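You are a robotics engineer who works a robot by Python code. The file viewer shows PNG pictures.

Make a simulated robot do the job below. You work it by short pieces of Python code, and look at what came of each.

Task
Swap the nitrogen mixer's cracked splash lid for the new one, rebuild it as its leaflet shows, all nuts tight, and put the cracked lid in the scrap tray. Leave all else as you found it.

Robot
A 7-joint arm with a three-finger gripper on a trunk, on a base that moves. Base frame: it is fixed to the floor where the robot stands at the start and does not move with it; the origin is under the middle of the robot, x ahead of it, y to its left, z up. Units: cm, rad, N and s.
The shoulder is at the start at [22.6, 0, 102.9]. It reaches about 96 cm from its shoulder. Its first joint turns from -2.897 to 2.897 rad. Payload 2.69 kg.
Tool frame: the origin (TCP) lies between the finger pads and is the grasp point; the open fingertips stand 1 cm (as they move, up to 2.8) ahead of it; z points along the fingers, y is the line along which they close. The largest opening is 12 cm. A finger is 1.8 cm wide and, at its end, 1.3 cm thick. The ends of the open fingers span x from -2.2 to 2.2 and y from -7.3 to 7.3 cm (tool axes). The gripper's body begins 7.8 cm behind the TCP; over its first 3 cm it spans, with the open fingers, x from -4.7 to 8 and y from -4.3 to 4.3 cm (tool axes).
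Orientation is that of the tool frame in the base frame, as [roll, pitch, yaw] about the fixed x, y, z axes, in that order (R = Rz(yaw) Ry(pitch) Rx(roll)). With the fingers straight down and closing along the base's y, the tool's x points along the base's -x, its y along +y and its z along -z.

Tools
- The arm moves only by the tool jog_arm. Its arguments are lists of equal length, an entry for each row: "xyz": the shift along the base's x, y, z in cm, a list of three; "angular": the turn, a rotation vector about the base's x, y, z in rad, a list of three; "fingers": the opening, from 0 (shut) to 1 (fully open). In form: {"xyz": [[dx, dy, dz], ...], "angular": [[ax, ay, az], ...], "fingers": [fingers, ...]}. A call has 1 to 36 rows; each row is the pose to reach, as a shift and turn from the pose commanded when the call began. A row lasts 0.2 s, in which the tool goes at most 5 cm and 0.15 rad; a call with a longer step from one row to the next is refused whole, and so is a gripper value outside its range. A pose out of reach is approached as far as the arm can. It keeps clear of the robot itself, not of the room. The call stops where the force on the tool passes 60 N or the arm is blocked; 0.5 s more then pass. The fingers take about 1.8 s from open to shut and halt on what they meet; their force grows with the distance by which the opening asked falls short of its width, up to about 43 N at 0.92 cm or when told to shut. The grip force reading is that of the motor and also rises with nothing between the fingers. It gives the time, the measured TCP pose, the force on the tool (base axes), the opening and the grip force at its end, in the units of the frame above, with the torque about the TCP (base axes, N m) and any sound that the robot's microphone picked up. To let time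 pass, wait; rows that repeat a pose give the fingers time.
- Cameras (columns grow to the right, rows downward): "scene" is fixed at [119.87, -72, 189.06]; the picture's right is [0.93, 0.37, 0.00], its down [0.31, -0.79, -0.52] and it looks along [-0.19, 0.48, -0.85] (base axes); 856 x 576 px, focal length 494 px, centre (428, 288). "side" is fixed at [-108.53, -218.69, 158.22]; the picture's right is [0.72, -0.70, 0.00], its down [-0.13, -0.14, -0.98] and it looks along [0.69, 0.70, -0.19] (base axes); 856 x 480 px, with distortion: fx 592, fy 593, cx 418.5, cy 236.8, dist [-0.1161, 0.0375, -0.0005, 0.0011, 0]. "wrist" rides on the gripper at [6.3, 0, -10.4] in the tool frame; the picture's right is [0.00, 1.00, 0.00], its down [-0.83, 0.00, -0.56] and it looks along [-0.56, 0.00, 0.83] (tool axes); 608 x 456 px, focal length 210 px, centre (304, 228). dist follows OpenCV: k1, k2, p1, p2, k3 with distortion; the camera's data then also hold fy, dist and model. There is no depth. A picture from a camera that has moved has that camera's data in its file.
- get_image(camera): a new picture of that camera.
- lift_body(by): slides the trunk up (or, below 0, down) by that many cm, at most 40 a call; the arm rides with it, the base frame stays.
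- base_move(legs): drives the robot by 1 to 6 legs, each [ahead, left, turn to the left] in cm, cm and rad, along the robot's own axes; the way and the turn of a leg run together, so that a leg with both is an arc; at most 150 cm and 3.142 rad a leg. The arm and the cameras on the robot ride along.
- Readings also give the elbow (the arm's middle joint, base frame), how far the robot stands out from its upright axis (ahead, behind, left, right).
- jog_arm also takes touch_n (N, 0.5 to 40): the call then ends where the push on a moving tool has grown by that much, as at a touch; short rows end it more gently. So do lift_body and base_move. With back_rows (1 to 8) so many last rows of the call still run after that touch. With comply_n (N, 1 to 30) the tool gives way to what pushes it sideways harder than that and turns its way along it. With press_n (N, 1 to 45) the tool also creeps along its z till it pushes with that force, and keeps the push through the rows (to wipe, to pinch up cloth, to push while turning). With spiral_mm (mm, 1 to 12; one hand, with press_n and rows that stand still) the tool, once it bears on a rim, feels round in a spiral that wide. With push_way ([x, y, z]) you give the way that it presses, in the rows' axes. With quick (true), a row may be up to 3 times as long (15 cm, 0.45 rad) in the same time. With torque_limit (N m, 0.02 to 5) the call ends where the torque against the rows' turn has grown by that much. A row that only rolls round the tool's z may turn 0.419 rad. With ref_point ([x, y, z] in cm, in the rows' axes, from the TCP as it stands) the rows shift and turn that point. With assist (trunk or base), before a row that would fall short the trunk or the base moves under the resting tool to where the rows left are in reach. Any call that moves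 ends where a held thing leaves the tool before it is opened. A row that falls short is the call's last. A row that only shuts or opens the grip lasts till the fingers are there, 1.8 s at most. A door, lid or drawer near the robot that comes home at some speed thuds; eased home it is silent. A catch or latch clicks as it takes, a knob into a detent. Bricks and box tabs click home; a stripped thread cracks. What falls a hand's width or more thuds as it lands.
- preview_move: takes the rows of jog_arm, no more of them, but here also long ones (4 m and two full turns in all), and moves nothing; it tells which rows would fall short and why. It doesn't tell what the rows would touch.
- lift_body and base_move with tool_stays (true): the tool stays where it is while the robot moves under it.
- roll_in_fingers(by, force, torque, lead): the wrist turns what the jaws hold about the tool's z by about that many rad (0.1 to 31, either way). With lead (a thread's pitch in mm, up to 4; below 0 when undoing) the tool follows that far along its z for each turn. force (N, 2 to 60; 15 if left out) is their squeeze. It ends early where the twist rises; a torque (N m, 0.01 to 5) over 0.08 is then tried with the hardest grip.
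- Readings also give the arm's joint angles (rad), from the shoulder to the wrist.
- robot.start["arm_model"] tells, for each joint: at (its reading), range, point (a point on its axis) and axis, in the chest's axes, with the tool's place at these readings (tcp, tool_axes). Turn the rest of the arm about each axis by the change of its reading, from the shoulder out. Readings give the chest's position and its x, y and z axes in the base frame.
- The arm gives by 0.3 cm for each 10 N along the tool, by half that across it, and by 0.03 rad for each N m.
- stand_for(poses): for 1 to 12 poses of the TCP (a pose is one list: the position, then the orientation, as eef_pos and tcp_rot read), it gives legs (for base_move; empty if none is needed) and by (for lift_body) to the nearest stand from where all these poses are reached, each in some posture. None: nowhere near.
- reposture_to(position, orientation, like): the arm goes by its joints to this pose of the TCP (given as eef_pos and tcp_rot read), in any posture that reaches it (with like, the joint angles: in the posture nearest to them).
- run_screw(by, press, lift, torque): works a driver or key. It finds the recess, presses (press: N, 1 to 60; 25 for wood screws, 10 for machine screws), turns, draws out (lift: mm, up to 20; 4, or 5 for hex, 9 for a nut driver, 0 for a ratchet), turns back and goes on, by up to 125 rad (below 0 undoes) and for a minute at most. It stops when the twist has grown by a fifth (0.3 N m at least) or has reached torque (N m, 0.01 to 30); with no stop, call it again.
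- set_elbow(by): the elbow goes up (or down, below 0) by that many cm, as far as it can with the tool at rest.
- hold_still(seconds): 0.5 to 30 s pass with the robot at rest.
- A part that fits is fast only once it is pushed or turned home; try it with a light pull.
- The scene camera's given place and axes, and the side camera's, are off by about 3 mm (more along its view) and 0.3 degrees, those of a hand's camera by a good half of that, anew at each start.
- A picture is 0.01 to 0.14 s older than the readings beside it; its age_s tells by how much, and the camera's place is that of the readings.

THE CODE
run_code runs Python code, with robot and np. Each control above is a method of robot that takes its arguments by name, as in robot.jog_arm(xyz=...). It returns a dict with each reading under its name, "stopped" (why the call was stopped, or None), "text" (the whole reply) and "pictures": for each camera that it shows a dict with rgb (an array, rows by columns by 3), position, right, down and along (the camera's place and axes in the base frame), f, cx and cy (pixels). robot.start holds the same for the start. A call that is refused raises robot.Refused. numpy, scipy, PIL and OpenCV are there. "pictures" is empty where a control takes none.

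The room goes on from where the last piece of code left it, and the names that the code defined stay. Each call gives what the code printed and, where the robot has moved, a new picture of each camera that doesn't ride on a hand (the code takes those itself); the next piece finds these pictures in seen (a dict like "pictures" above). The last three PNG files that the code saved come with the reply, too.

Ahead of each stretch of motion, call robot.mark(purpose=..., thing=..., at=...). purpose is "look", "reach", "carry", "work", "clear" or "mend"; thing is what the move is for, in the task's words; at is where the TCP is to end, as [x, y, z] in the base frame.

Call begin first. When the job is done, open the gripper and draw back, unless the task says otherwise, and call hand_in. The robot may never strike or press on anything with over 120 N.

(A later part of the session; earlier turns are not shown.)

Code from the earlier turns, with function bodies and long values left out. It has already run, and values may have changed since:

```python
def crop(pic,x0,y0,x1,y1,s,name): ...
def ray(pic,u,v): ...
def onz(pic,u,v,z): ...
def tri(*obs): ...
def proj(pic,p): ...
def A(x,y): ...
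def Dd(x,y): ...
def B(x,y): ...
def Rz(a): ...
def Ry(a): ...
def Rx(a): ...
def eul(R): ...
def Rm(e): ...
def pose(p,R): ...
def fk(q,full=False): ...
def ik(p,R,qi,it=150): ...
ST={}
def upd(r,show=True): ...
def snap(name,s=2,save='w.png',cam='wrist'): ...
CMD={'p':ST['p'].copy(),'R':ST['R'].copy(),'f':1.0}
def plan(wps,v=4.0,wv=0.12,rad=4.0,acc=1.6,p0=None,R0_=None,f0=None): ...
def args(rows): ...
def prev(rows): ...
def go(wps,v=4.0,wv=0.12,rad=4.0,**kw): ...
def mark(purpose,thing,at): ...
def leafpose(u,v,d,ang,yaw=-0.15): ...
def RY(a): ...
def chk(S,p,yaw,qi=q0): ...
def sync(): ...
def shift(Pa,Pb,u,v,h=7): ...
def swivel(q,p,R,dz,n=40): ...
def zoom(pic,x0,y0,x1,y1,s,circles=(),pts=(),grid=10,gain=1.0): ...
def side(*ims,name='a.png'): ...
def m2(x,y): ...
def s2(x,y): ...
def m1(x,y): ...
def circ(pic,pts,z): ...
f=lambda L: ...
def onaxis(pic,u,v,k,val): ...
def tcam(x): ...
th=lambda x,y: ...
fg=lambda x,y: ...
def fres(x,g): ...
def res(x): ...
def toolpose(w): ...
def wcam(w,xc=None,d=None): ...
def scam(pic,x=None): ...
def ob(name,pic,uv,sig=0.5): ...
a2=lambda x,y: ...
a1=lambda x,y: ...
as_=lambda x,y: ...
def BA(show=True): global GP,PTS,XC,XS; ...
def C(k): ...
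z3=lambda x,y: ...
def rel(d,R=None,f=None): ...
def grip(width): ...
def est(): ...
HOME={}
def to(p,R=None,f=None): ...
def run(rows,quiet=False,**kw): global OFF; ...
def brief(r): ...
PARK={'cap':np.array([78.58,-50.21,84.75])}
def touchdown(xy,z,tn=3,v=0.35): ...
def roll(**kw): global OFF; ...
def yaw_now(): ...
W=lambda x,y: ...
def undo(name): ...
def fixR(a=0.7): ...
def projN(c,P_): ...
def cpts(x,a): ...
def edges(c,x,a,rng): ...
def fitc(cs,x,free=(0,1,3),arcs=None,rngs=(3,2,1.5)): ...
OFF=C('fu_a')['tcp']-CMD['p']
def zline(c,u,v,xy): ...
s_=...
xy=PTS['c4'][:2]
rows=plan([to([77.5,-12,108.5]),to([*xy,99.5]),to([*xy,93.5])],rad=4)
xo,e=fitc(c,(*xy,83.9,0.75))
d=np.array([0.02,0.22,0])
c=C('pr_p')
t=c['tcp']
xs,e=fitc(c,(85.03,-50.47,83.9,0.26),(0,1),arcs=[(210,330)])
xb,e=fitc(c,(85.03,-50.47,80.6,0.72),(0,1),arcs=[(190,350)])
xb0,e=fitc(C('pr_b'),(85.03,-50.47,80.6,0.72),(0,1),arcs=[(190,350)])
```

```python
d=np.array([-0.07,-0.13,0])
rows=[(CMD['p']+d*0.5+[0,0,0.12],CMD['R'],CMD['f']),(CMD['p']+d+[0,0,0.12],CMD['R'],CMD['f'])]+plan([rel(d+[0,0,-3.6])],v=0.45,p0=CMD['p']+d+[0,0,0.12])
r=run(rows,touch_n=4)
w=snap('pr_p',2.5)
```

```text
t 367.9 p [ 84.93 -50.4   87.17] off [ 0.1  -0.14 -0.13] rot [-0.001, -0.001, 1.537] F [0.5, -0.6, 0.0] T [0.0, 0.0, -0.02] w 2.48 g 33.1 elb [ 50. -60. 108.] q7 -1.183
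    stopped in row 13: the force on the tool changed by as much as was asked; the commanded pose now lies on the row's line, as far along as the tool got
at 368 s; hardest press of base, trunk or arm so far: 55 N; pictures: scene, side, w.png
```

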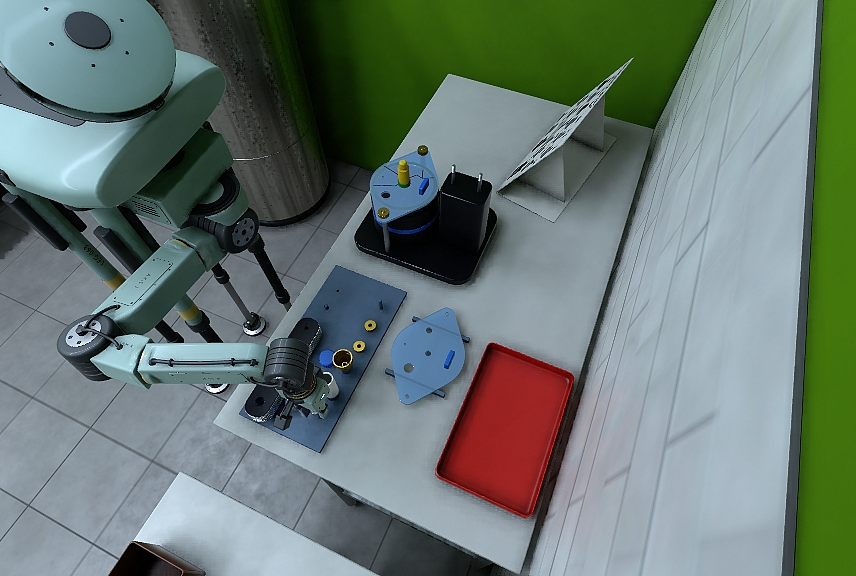

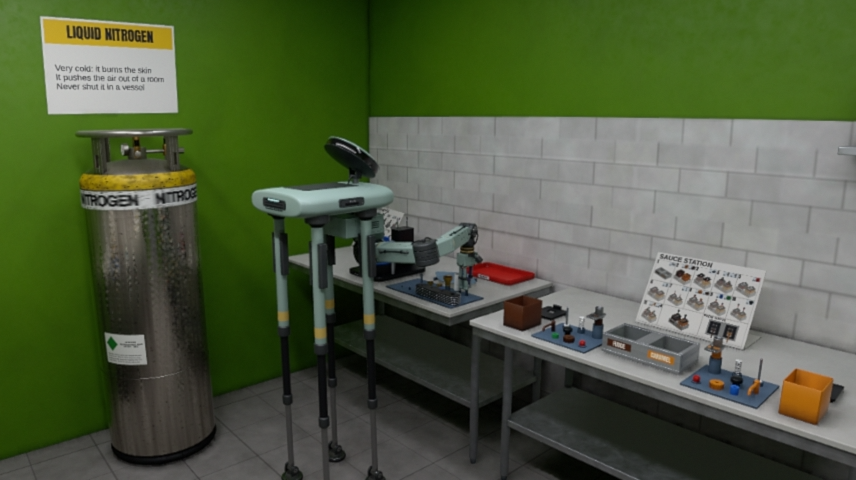

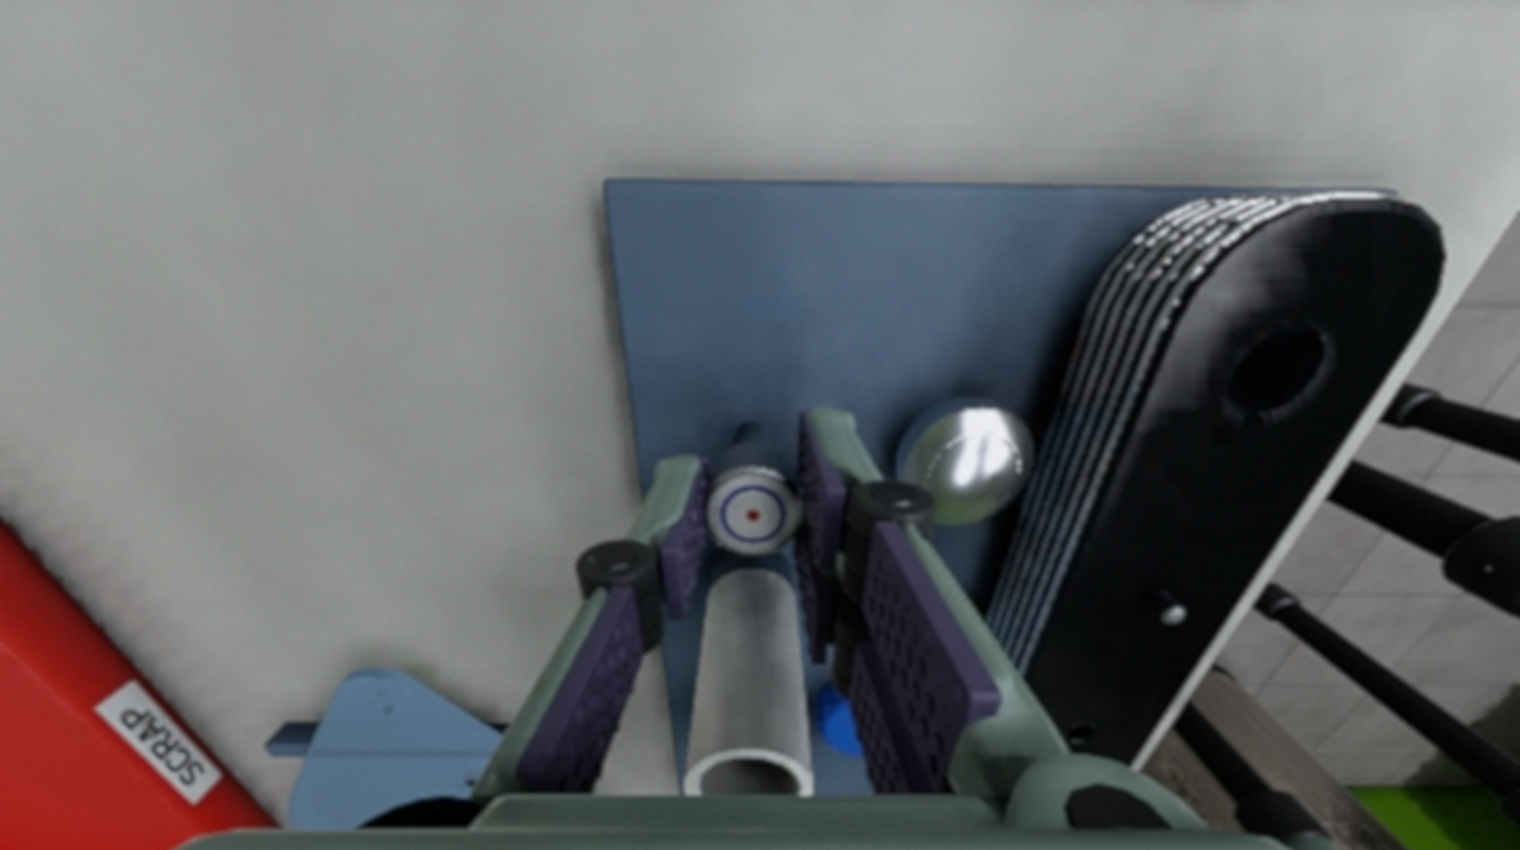

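```python
PARK['probe']=CMD['p']+OFF
mark('clear','probe',[*xy,96])
grip(3.6)
mark('reach','yellow coupling',[81.8,6.53,102.3])
rows=plan([rel([0,0,11]),to([82,-10,108.8],None,3.9/12),to([81.8,6.45,108.6])],rad=4)
prev(rows);run(rows)
w=snap('co_a',2.5)
c=C('co_a');t=c['tcp']
ks=['fu_a','fu_g','fu_up','pr_a','pr_g','pr_up','tu_a','co_a']
xg,e=fitc(c,(81.8,6.53,96.9,1.55),arcs=[(200,340)]);print(xg,e,t)
xc_,e=fitc(c,(81.8,6.53,102.4,1.37),arcs=[(-20,30),(150,200)]);print(xc_,e)
zoom(c,265,135,340,215,12,circles=[xg,(81.8,6.53,102.4,1.37),(81.8,6.53,104.0,0.88),(81.8,6.53,98.1,1.37)],gain=1).save('a.png')
```

```text
t 368.4 p [ 84.93 -50.39  87.17] off [ 0.08 -0.09 -0.13] rot [0.0, -0.003, 1.537] F [0.2, 0.3, -0.1] T [-0.02, -0.01, -0.03] w 3.54 g 0.3 elb [ 50. -60. 108.] q7 -1.183
    mean force: [0.31, 0.22, -0.21]
20 every row is in reach
t 372.8 p [ 81.7    6.3  108.49] off [ 0.   -0.19 -0.21] rot [0.001, -0.002, 1.532] F [0.7, 0.2, -0.6] T [0.0, -0.02, 0.0] w 3.93 g 0.0 elb [ 82. -28. 121.] q7 0.134
[81.78  6.59 96.9   1.53] 0.01 [ 81.7    6.3  108.49]
[ 81.78   6.56 102.4    1.33] 0.06
at 373 s; hardest press of base, trunk or arm so far: 55 N; pictures: scene, side, w.png, a.png
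```

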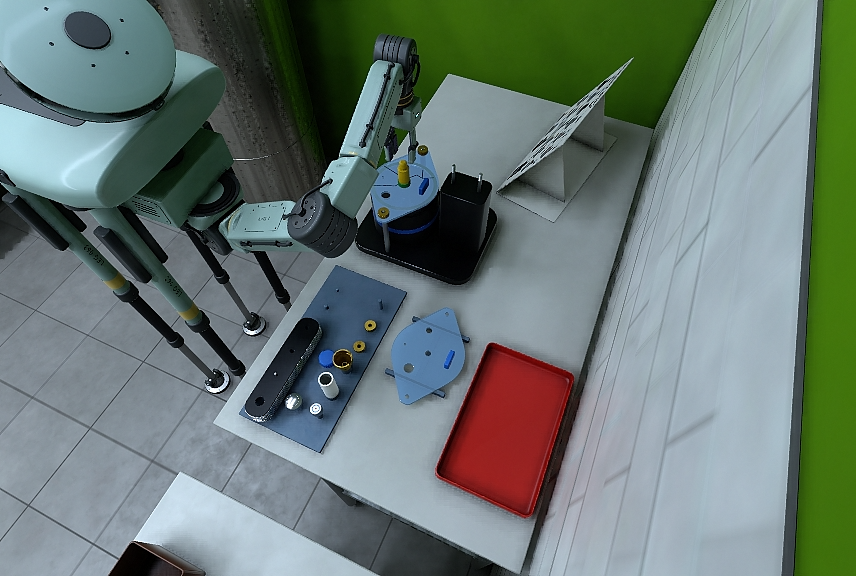

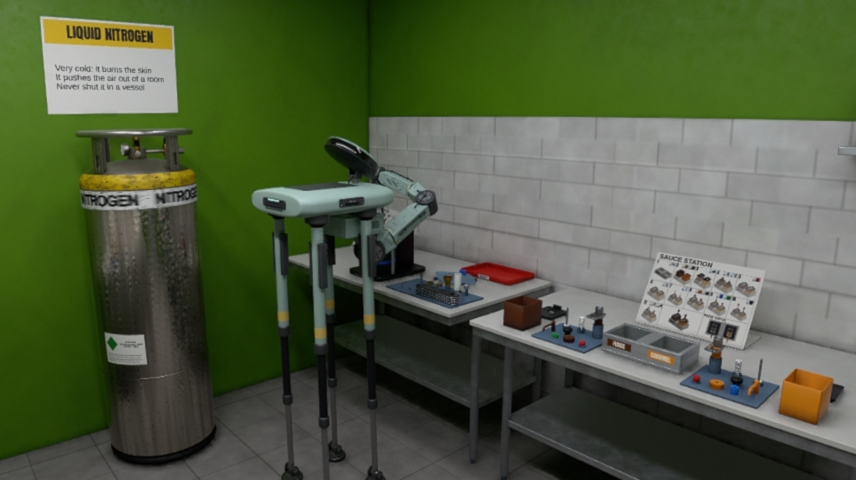

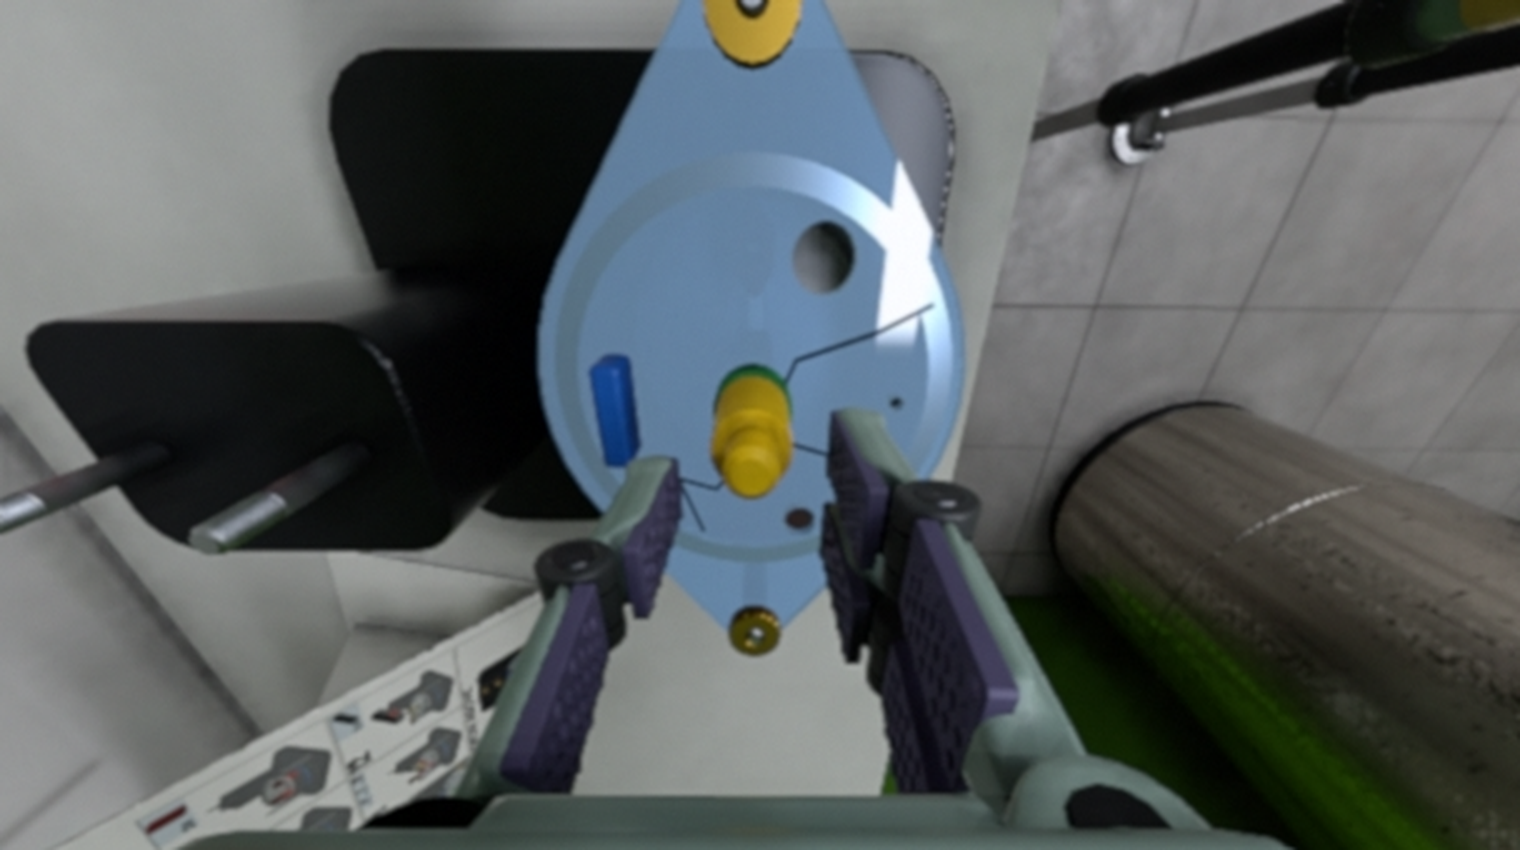

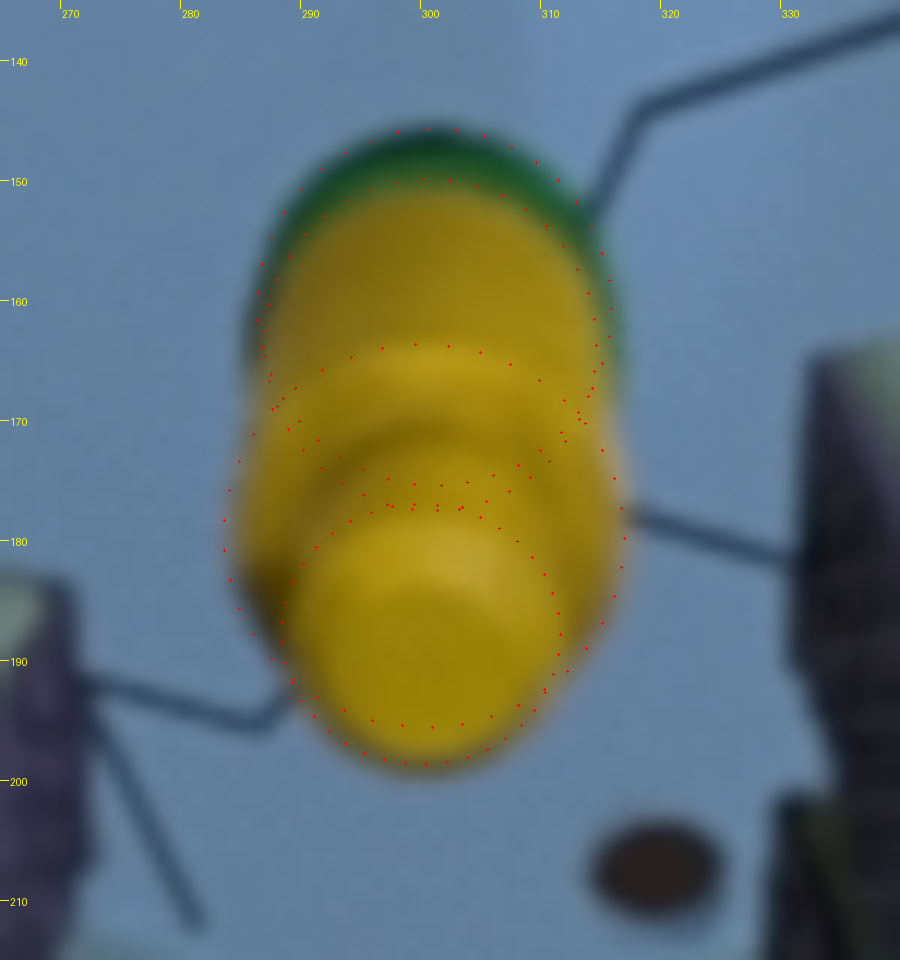

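```python
go([rel([0.08,0.22,-2]),rel([0.08,0.22,-6.2],None,3.6/12)],v=2.5,rad=1)
grip(1.85)
w=snap('co_g',2.5);HOME['coupling']=(ST['pm'].copy(),ST['Rm'].copy())
if 2.2<ST['w']<2.9:
    mark('work','yellow coupling',ST['pm']+[0,0,7])
    go([rel([0,0,7])],v=1,touch_n=25)
    w=snap('co_up',2.5,'a.png')
    s_=robot.get_image(camera='scene')['pictures']['scene'];zoom(s_,360,110,455,210,10,gain=1.5).save('b.png')
```

```text
t 374.1 p [ 81.88   6.66 102.28] off [ 0.03 -0.16 -0.22] rot [0.001, -0.002, 1.535] F [0.4, -0.2, -0.8] T [0.03, 0.0, 0.04] w 3.62 g 0.0 elb [ 83. -28. 118.] q7 0.164
t 375.1 p [ 81.89   6.65 102.26] off [ 0.05 -0.14 -0.24] rot [0.001, -0.002, 1.535] F [-0.4, -0.5, -0.1] T [-0.04, 0.0, 0.01] w 2.68 g 32.2 elb [ 83. -28. 118.] q7 0.164
    mean force: [-0.1, 0.08, -0.17]
t 378.5 p [ 81.83   6.64 109.26] off [ 0.04 -0.14 -0.25] rot [0.001, -0.002, 1.535] F [-0.9, 0.4, 0.0] T [-0.01, -0.03, 0.03] w 2.68 g 32.1 elb [ 82. -28. 121.] q7 0.126
at 379 s; hardest press of base, trunk or arm so far: 55 N; pictures: scene, side, w.png, a.png, b.png
```

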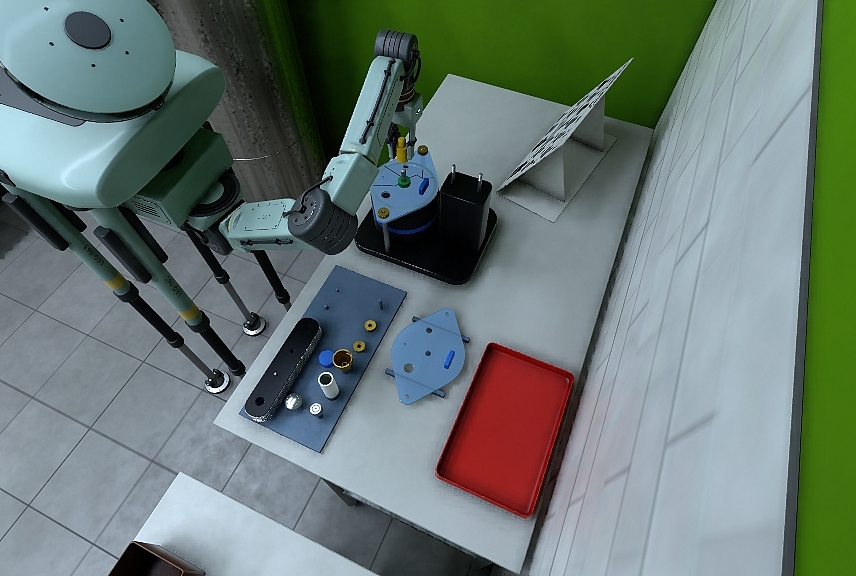

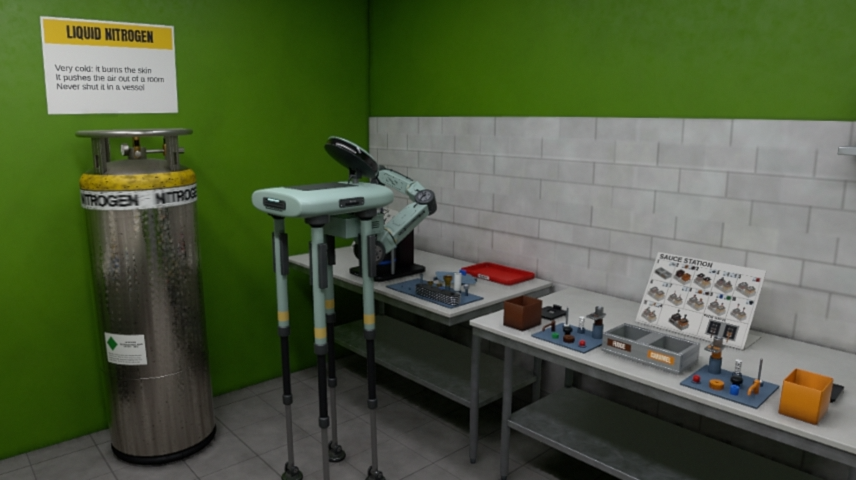

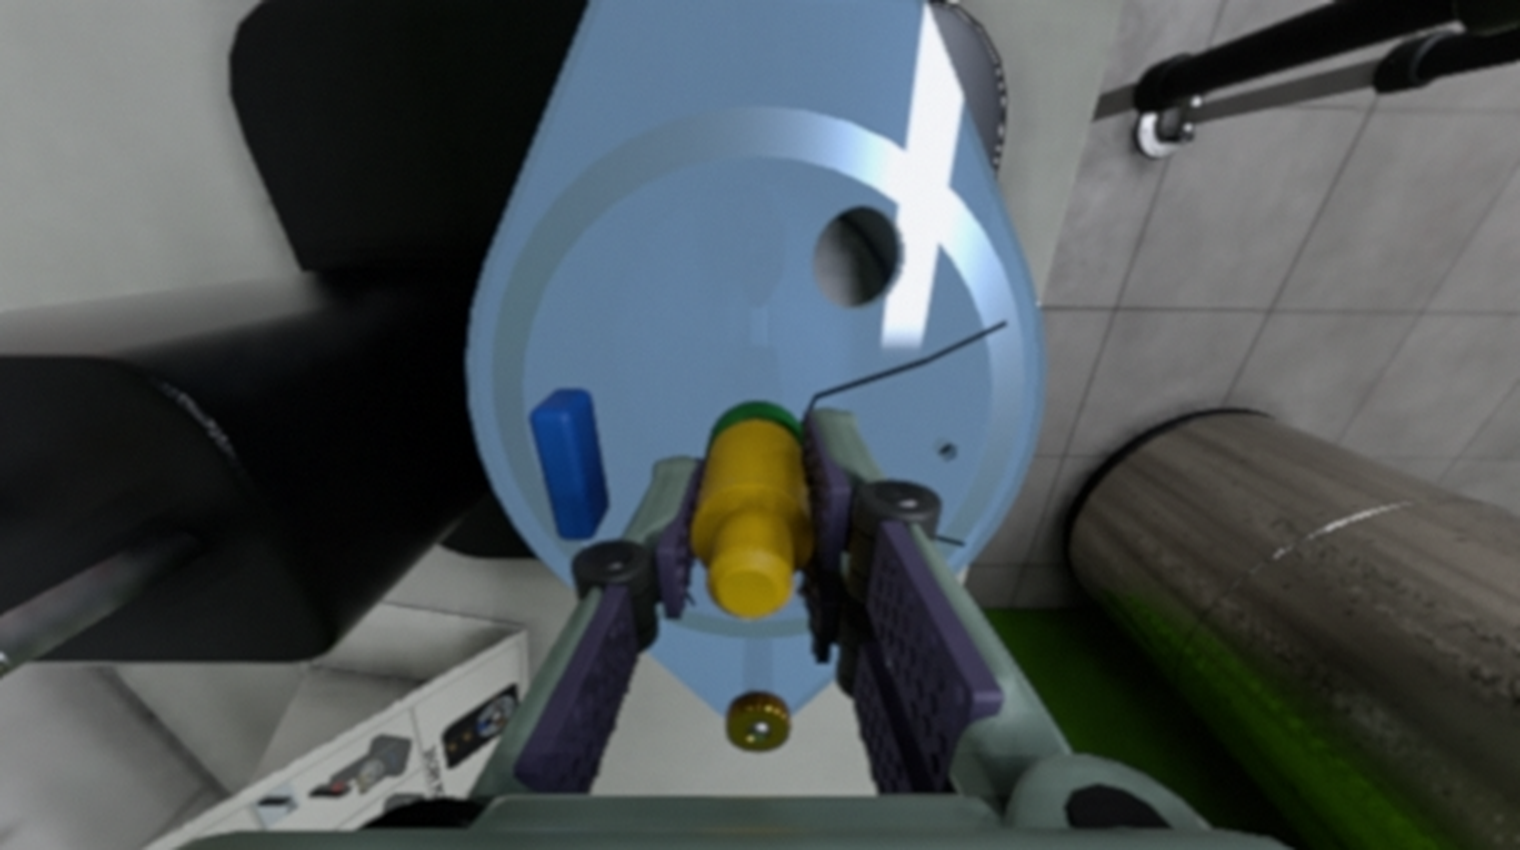

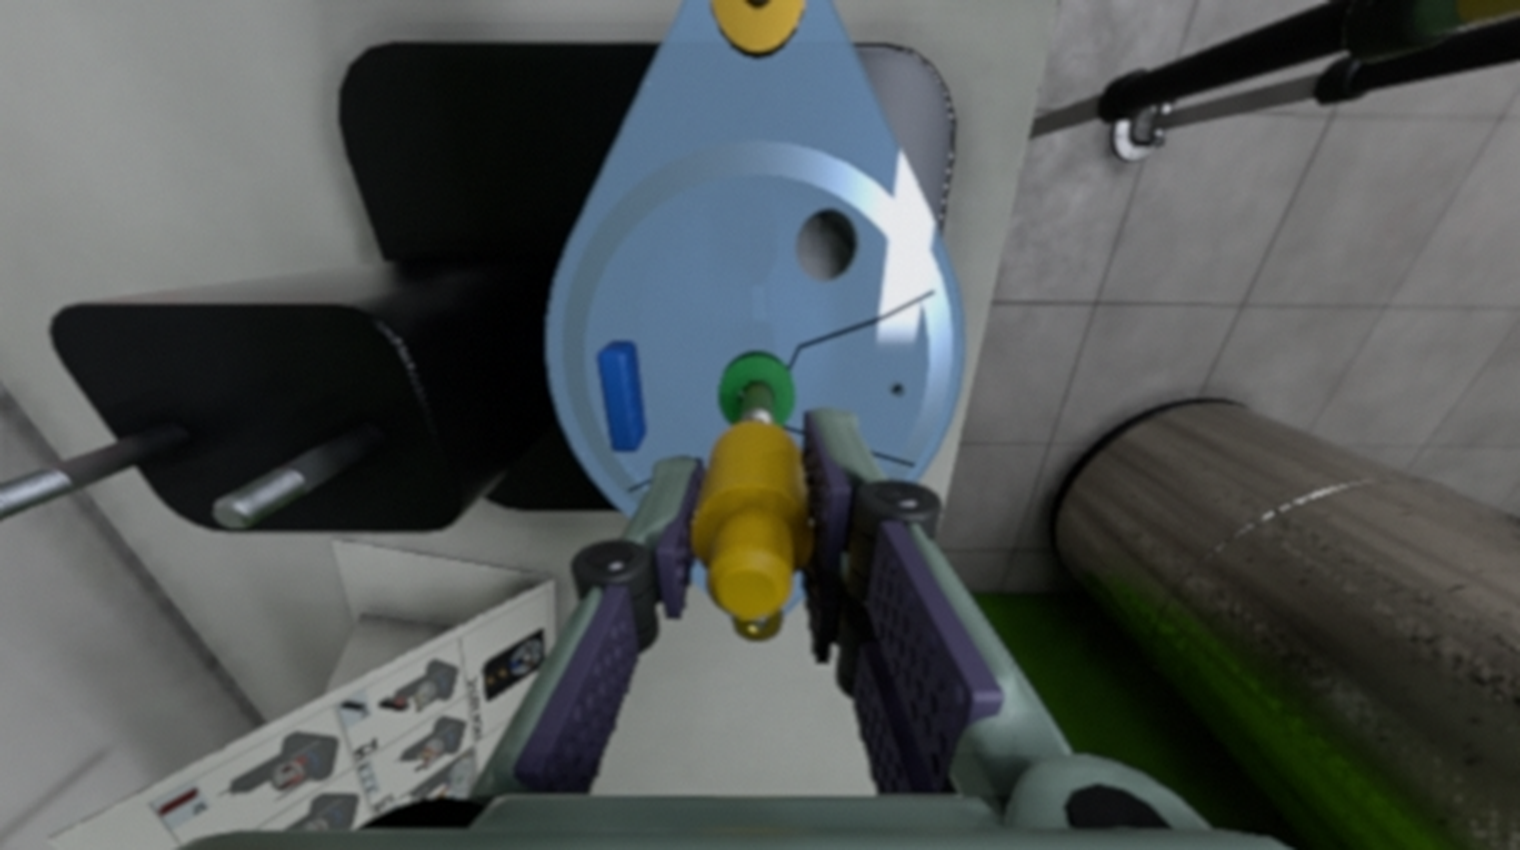

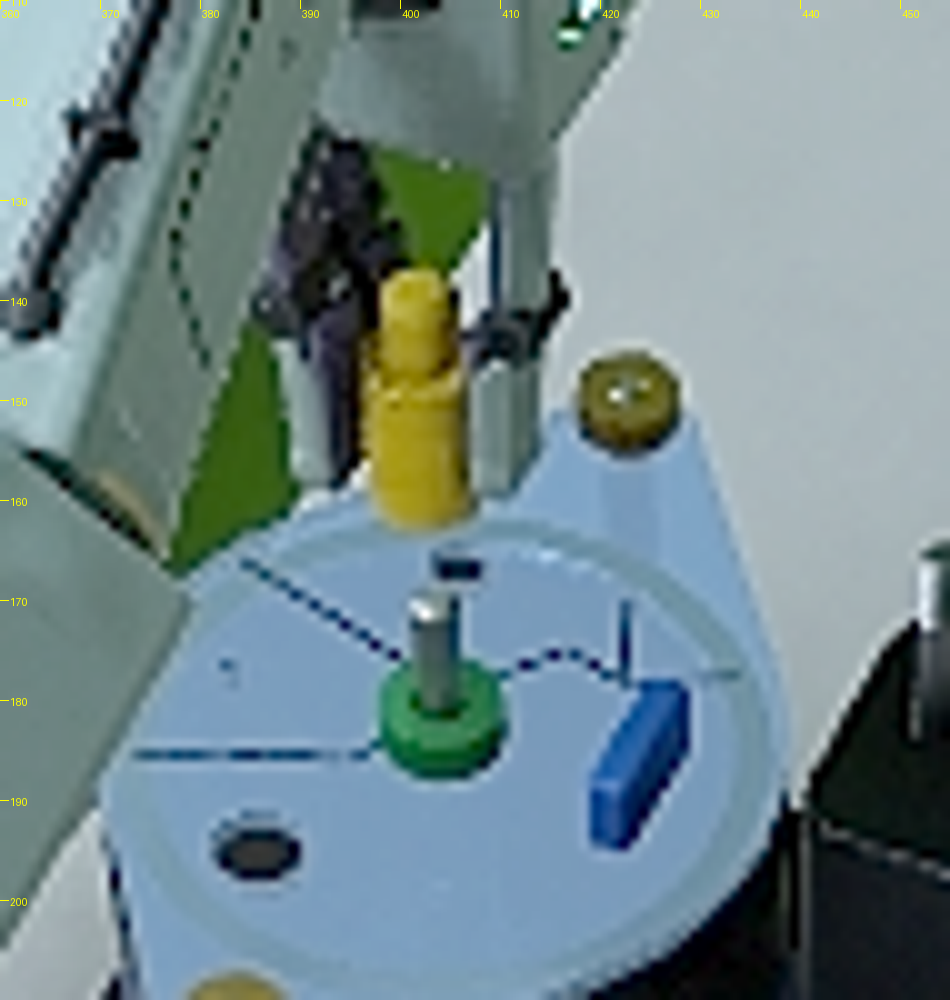

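```python
c=C('co_up');t=c['tcp']
print('ring',fitc(c,(81.78,6.56,98.0,1.52),arcs=[(160,380)]),t)
xb,e=fitc(c,(t[0],t[1],t[2]-4.2,1.35),(0,1),arcs=[(200,340)]);print(xb[:3]-t,e)
print(zline(scam(s_),403.3,170.3,(81.78,6.56)))
xy=PTS['p3'][:2]
mark('carry','yellow coupling',[*xy,84.9])
rows=plan([to([83,-10,108.5]),to([*xy,101]),to([*xy,95.5])],rad=5);prev(rows);run(rows)
w=snap('co_b',2.5)
c=C('co_b');t=c['tcp']
xs,e=fitc(c,(*xy,84.45,0.45));print(xs,e,t,xs[:3]-t)
xo,e=fitc(c,(*xy,80.6,0.45),(0,1),arcs=[(180,360)]);print(xo,e)
xb,e=fitc(c,(t[0],t[1],t[2]-4.2,1.35),(0,1),arcs=[(200,340)]);print(xb[:3]-t,e)
zoom(c,280,135,325,190,18,circles=[xs,xo,xb],gain=1.5).save('a.png')
```

```text
ring (array([81.74,  6.37, 98.  ,  1.54]), 0.18) [ 81.83   6.64 109.26]
[-0.11 -0.06 -4.2 ] 0.23
[ 81.77   6.56 101.43]
12 every row is in reach
t 381.2 p [ 86.31 -20.38  95.37] off [ 0.07 -0.07 -0.34] rot [0.0, -0.001, 1.535] F [-0.1, 0.0, 0.0] T [0.01, 0.0, 0.0] w 2.68 g 32.1 elb [ 71. -53. 112.] q7 -0.312
[ 86.13 -20.5   84.45   0.49] 0.08 [ 86.31 -20.38  95.37] [ -0.17  -0.12 -10.92]
[ 86.14 -20.5   80.6    0.45] 0.02
[-0.02 -0.04 -4.2 ] 0.01
at 381 s; hardest press of base, trunk or arm so far: 55 N; pictures: scene, side, w.png, a.png
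```

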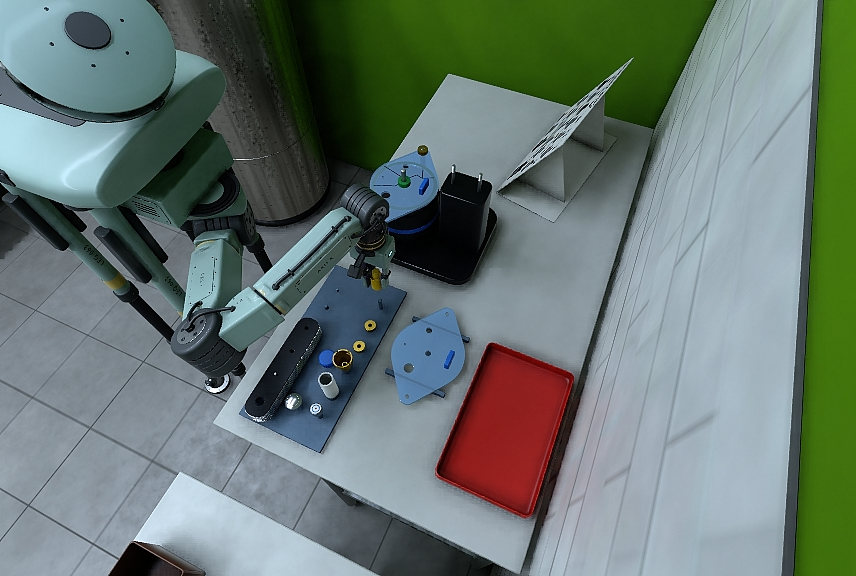

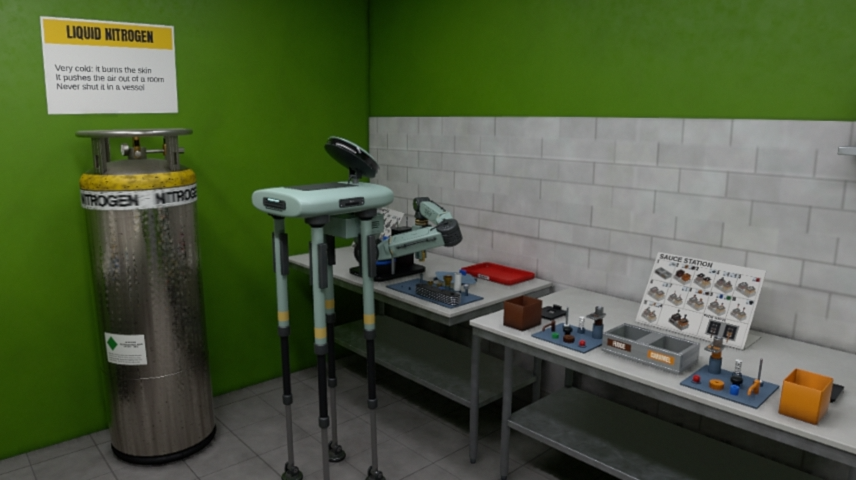

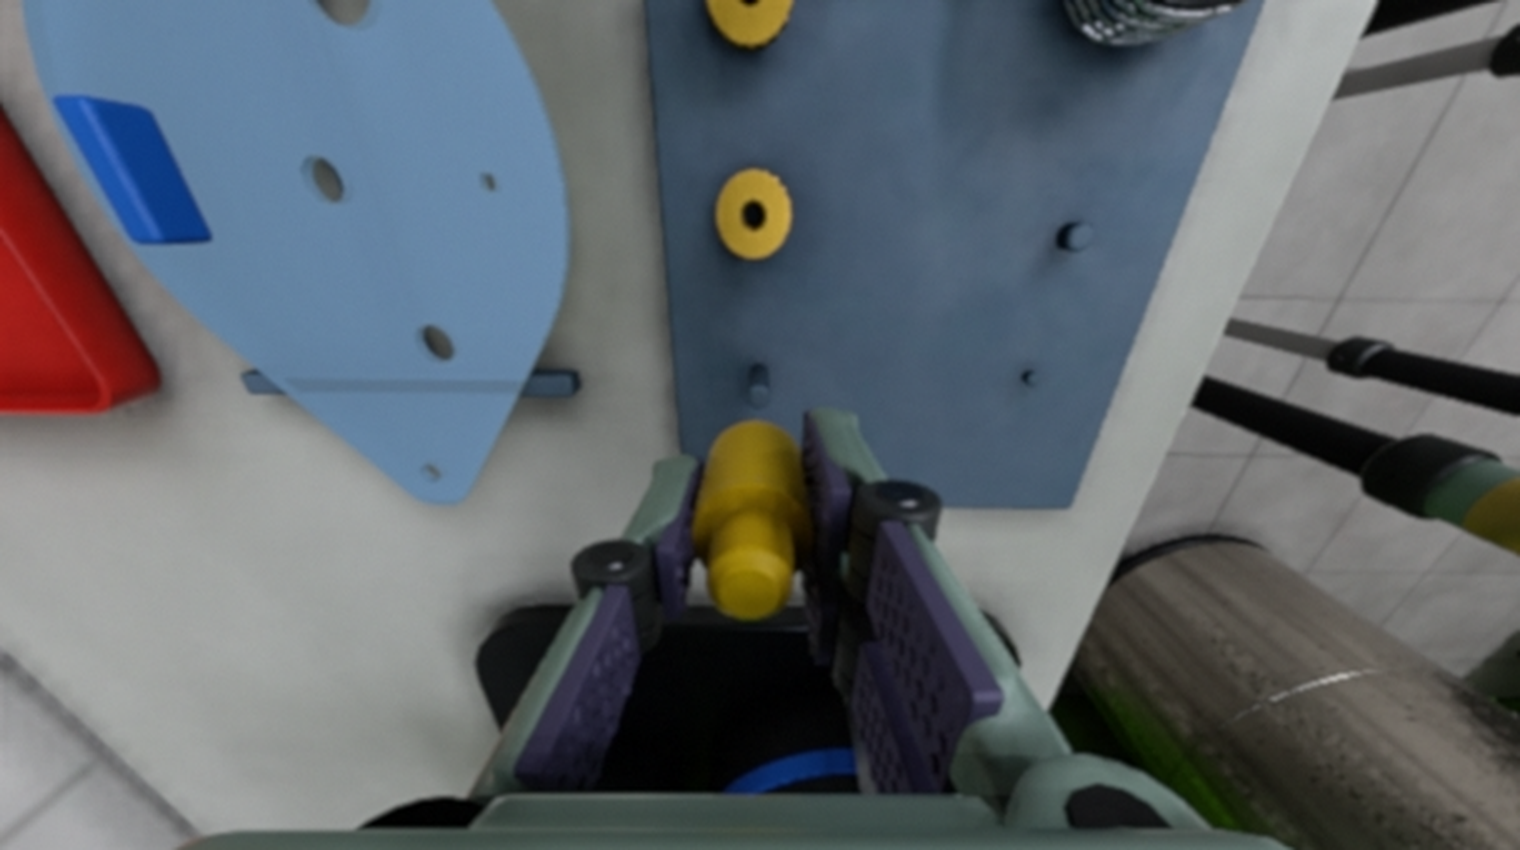

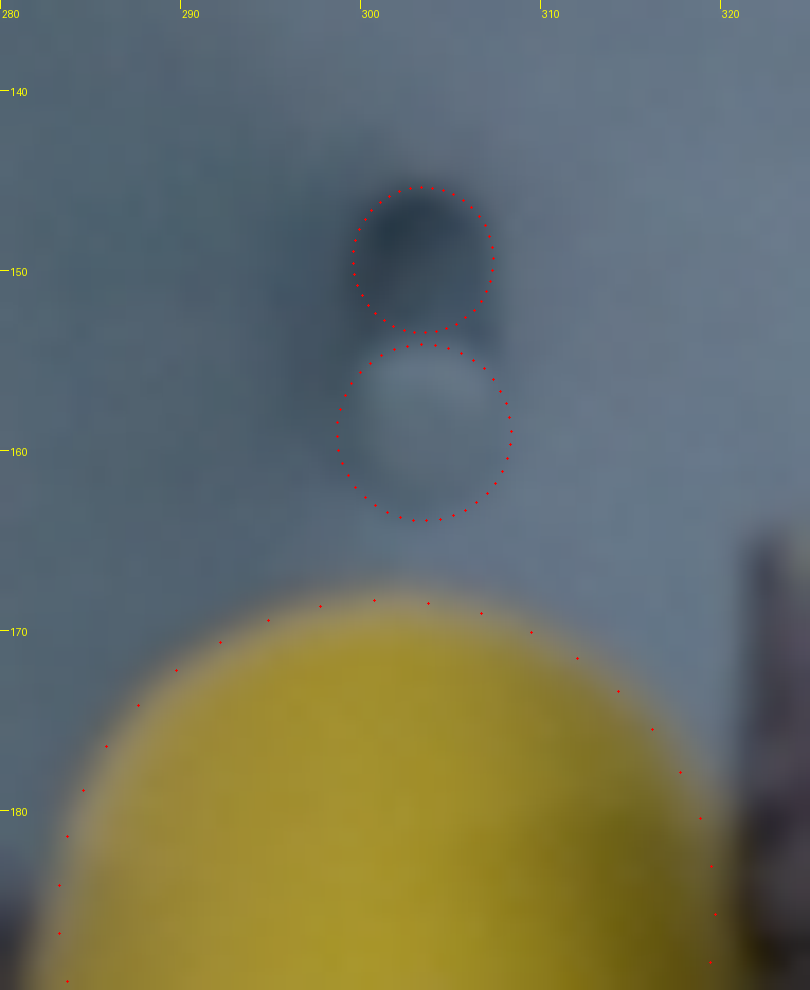

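```python
d=np.array([-0.14,-0.08,0])
go([rel(d+[0,0,-2.5]),rel(d+[0,0,-6.0])],v=2.5,rad=1)
r=go([rel([0,0,-5.1])],v=0.5,touch_n=4)
w=snap('co_p',2.5)
```

```text
t 382.6 p [ 86.17 -20.53  89.33] off [ 0.07 -0.09 -0.37] rot [0.001, -0.002, 1.535] F [-0.1, 0.4, 0.1] T [-0.05, -0.01, -0.01] w 2.68 g 32.0 elb [ 71. -53. 109.] q7 -0.298
t 385.6 p [ 86.07 -20.51  84.96] off [ 0.07 -0.09 -0.37] rot [0.001, -0.002, 1.535] F [-0.8, -0.3, 0.3] T [-0.02, -0.02, 0.0] w 2.68 g 31.7 elb [ 71. -54. 106.] q7 -0.288
    stopped in row 13: the force on the tool changed by as much as was asked; the commanded pose now lies on the row's line, as far along as the tool got
at 386 s; hardest press of base, trunk or arm so far: 55 N; pictures: scene, side, w.png
```

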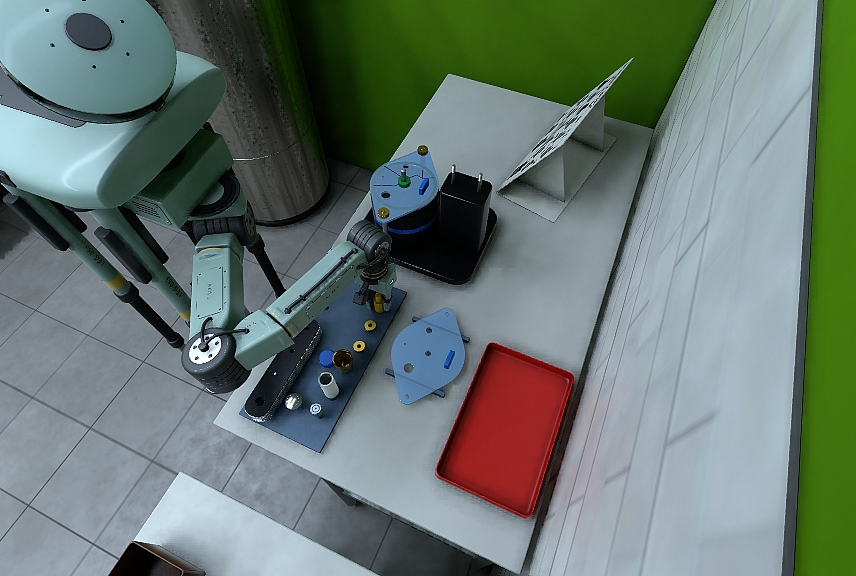

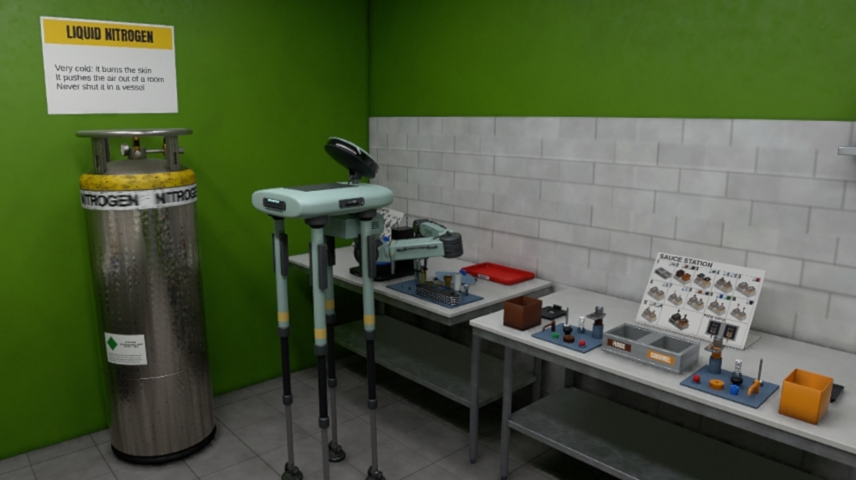

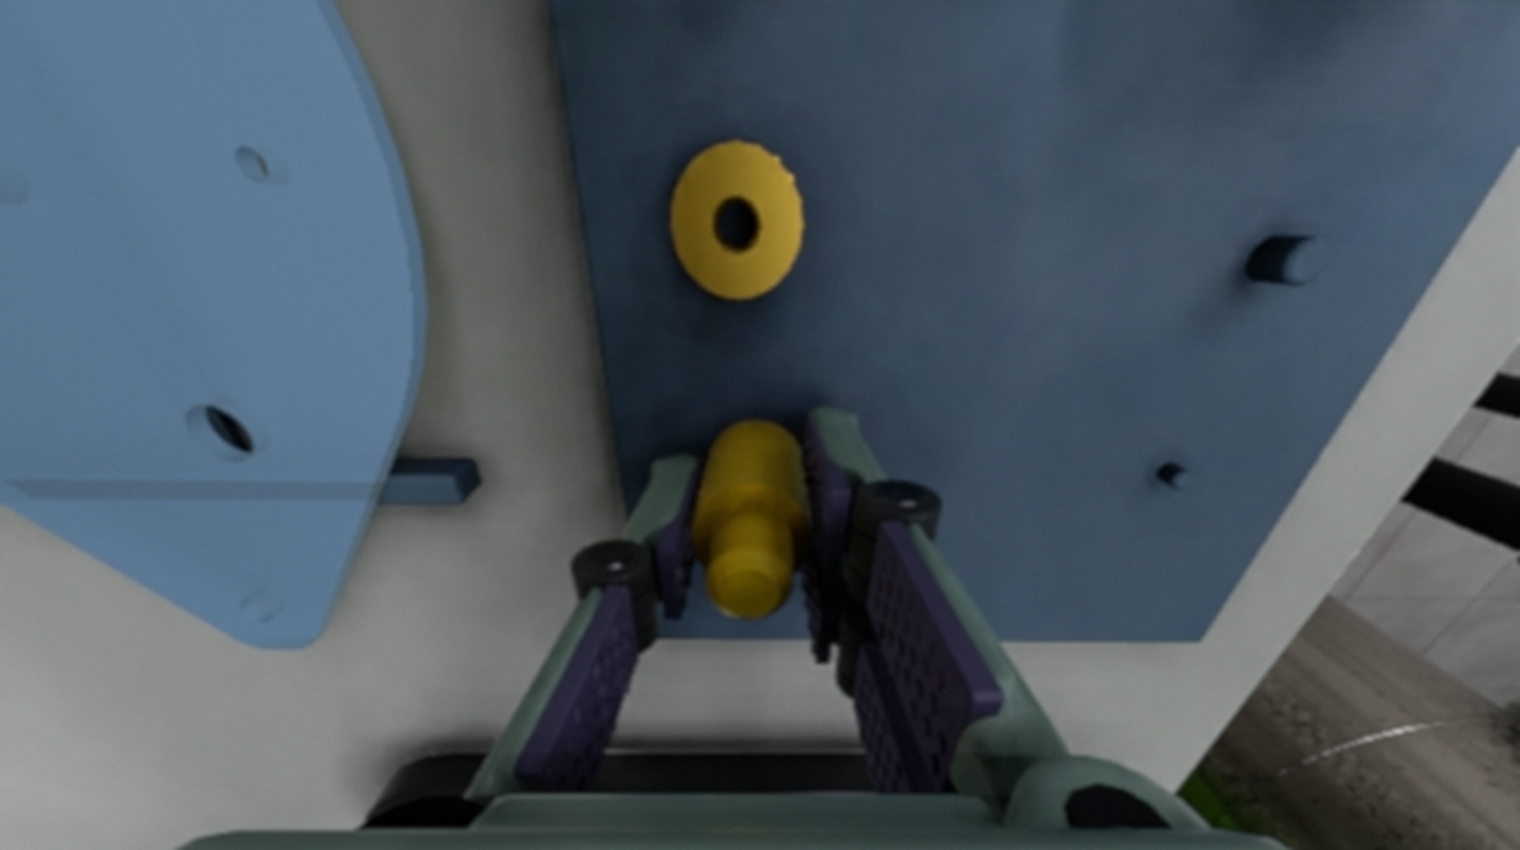

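```python
PARK['coupling']=CMD['p']+OFF
mark('clear','yellow coupling',[*xy,92])
grip(3.9)
mark('reach','green ring',[81.78,6.55,99.85])
rows=plan([rel([0,0,9]),to([84,-13,105],None,4.1/12),to([81.8,0,105.5]),to([81.78,6.5,105.5])],rad=4)
prev(rows);run(rows)
w=snap('ri_a',2.5)
c=C('ri_a');t=c['tcp']
xg,e=fitc(c,(81.78,6.55,96.9,1.53),arcs=[(200,340)]);print(xg,e,t)
xt,e=fitc(c,(81.78,6.55,98.1,1.53),arcs=[(0,60),(120,180)]);print(xt,e)
xsh,e=fitc(c,(81.78,6.55,101.3,0.5),arcs=[(0,180)]);print(xsh,e)
zoom(c,270,140,335,210,14,circles=[xg,xt,xsh],gain=1).save('a.png')
```

```text
t 386.1 p [ 86.06 -20.51  84.96] off [ 0.04 -0.09 -0.37] rot [0.001, -0.002, 1.535] F [0.1, -0.5, -0.1] T [0.0, 0.01, -0.02] w 3.88 g 0.1 elb [ 71. -54. 106.] q7 -0.288
    mean force: [0.22, -0.04, -0.14]
13 every row is in reach
t 389.4 p [ 81.78   6.47 105.39] off [ 0.04 -0.11 -0.44] rot [-0.0, -0.002, 1.537] F [-0.2, -0.8, 0.7] T [0.0, 0.01, 0.0] w 4.05 g 0.0 elb [ 83. -28. 118.] q7 0.157
[81.79  6.65 96.9   1.59] 0.01 [ 81.78   6.47 105.39]
[81.79  6.59 98.1   1.55] 0.02
[ 81.75   6.6  101.3    0.6 ] 0.02
at 389 s; hardest press of base, trunk or arm so far: 55 N; pictures: scene, side, w.png, a.png
```

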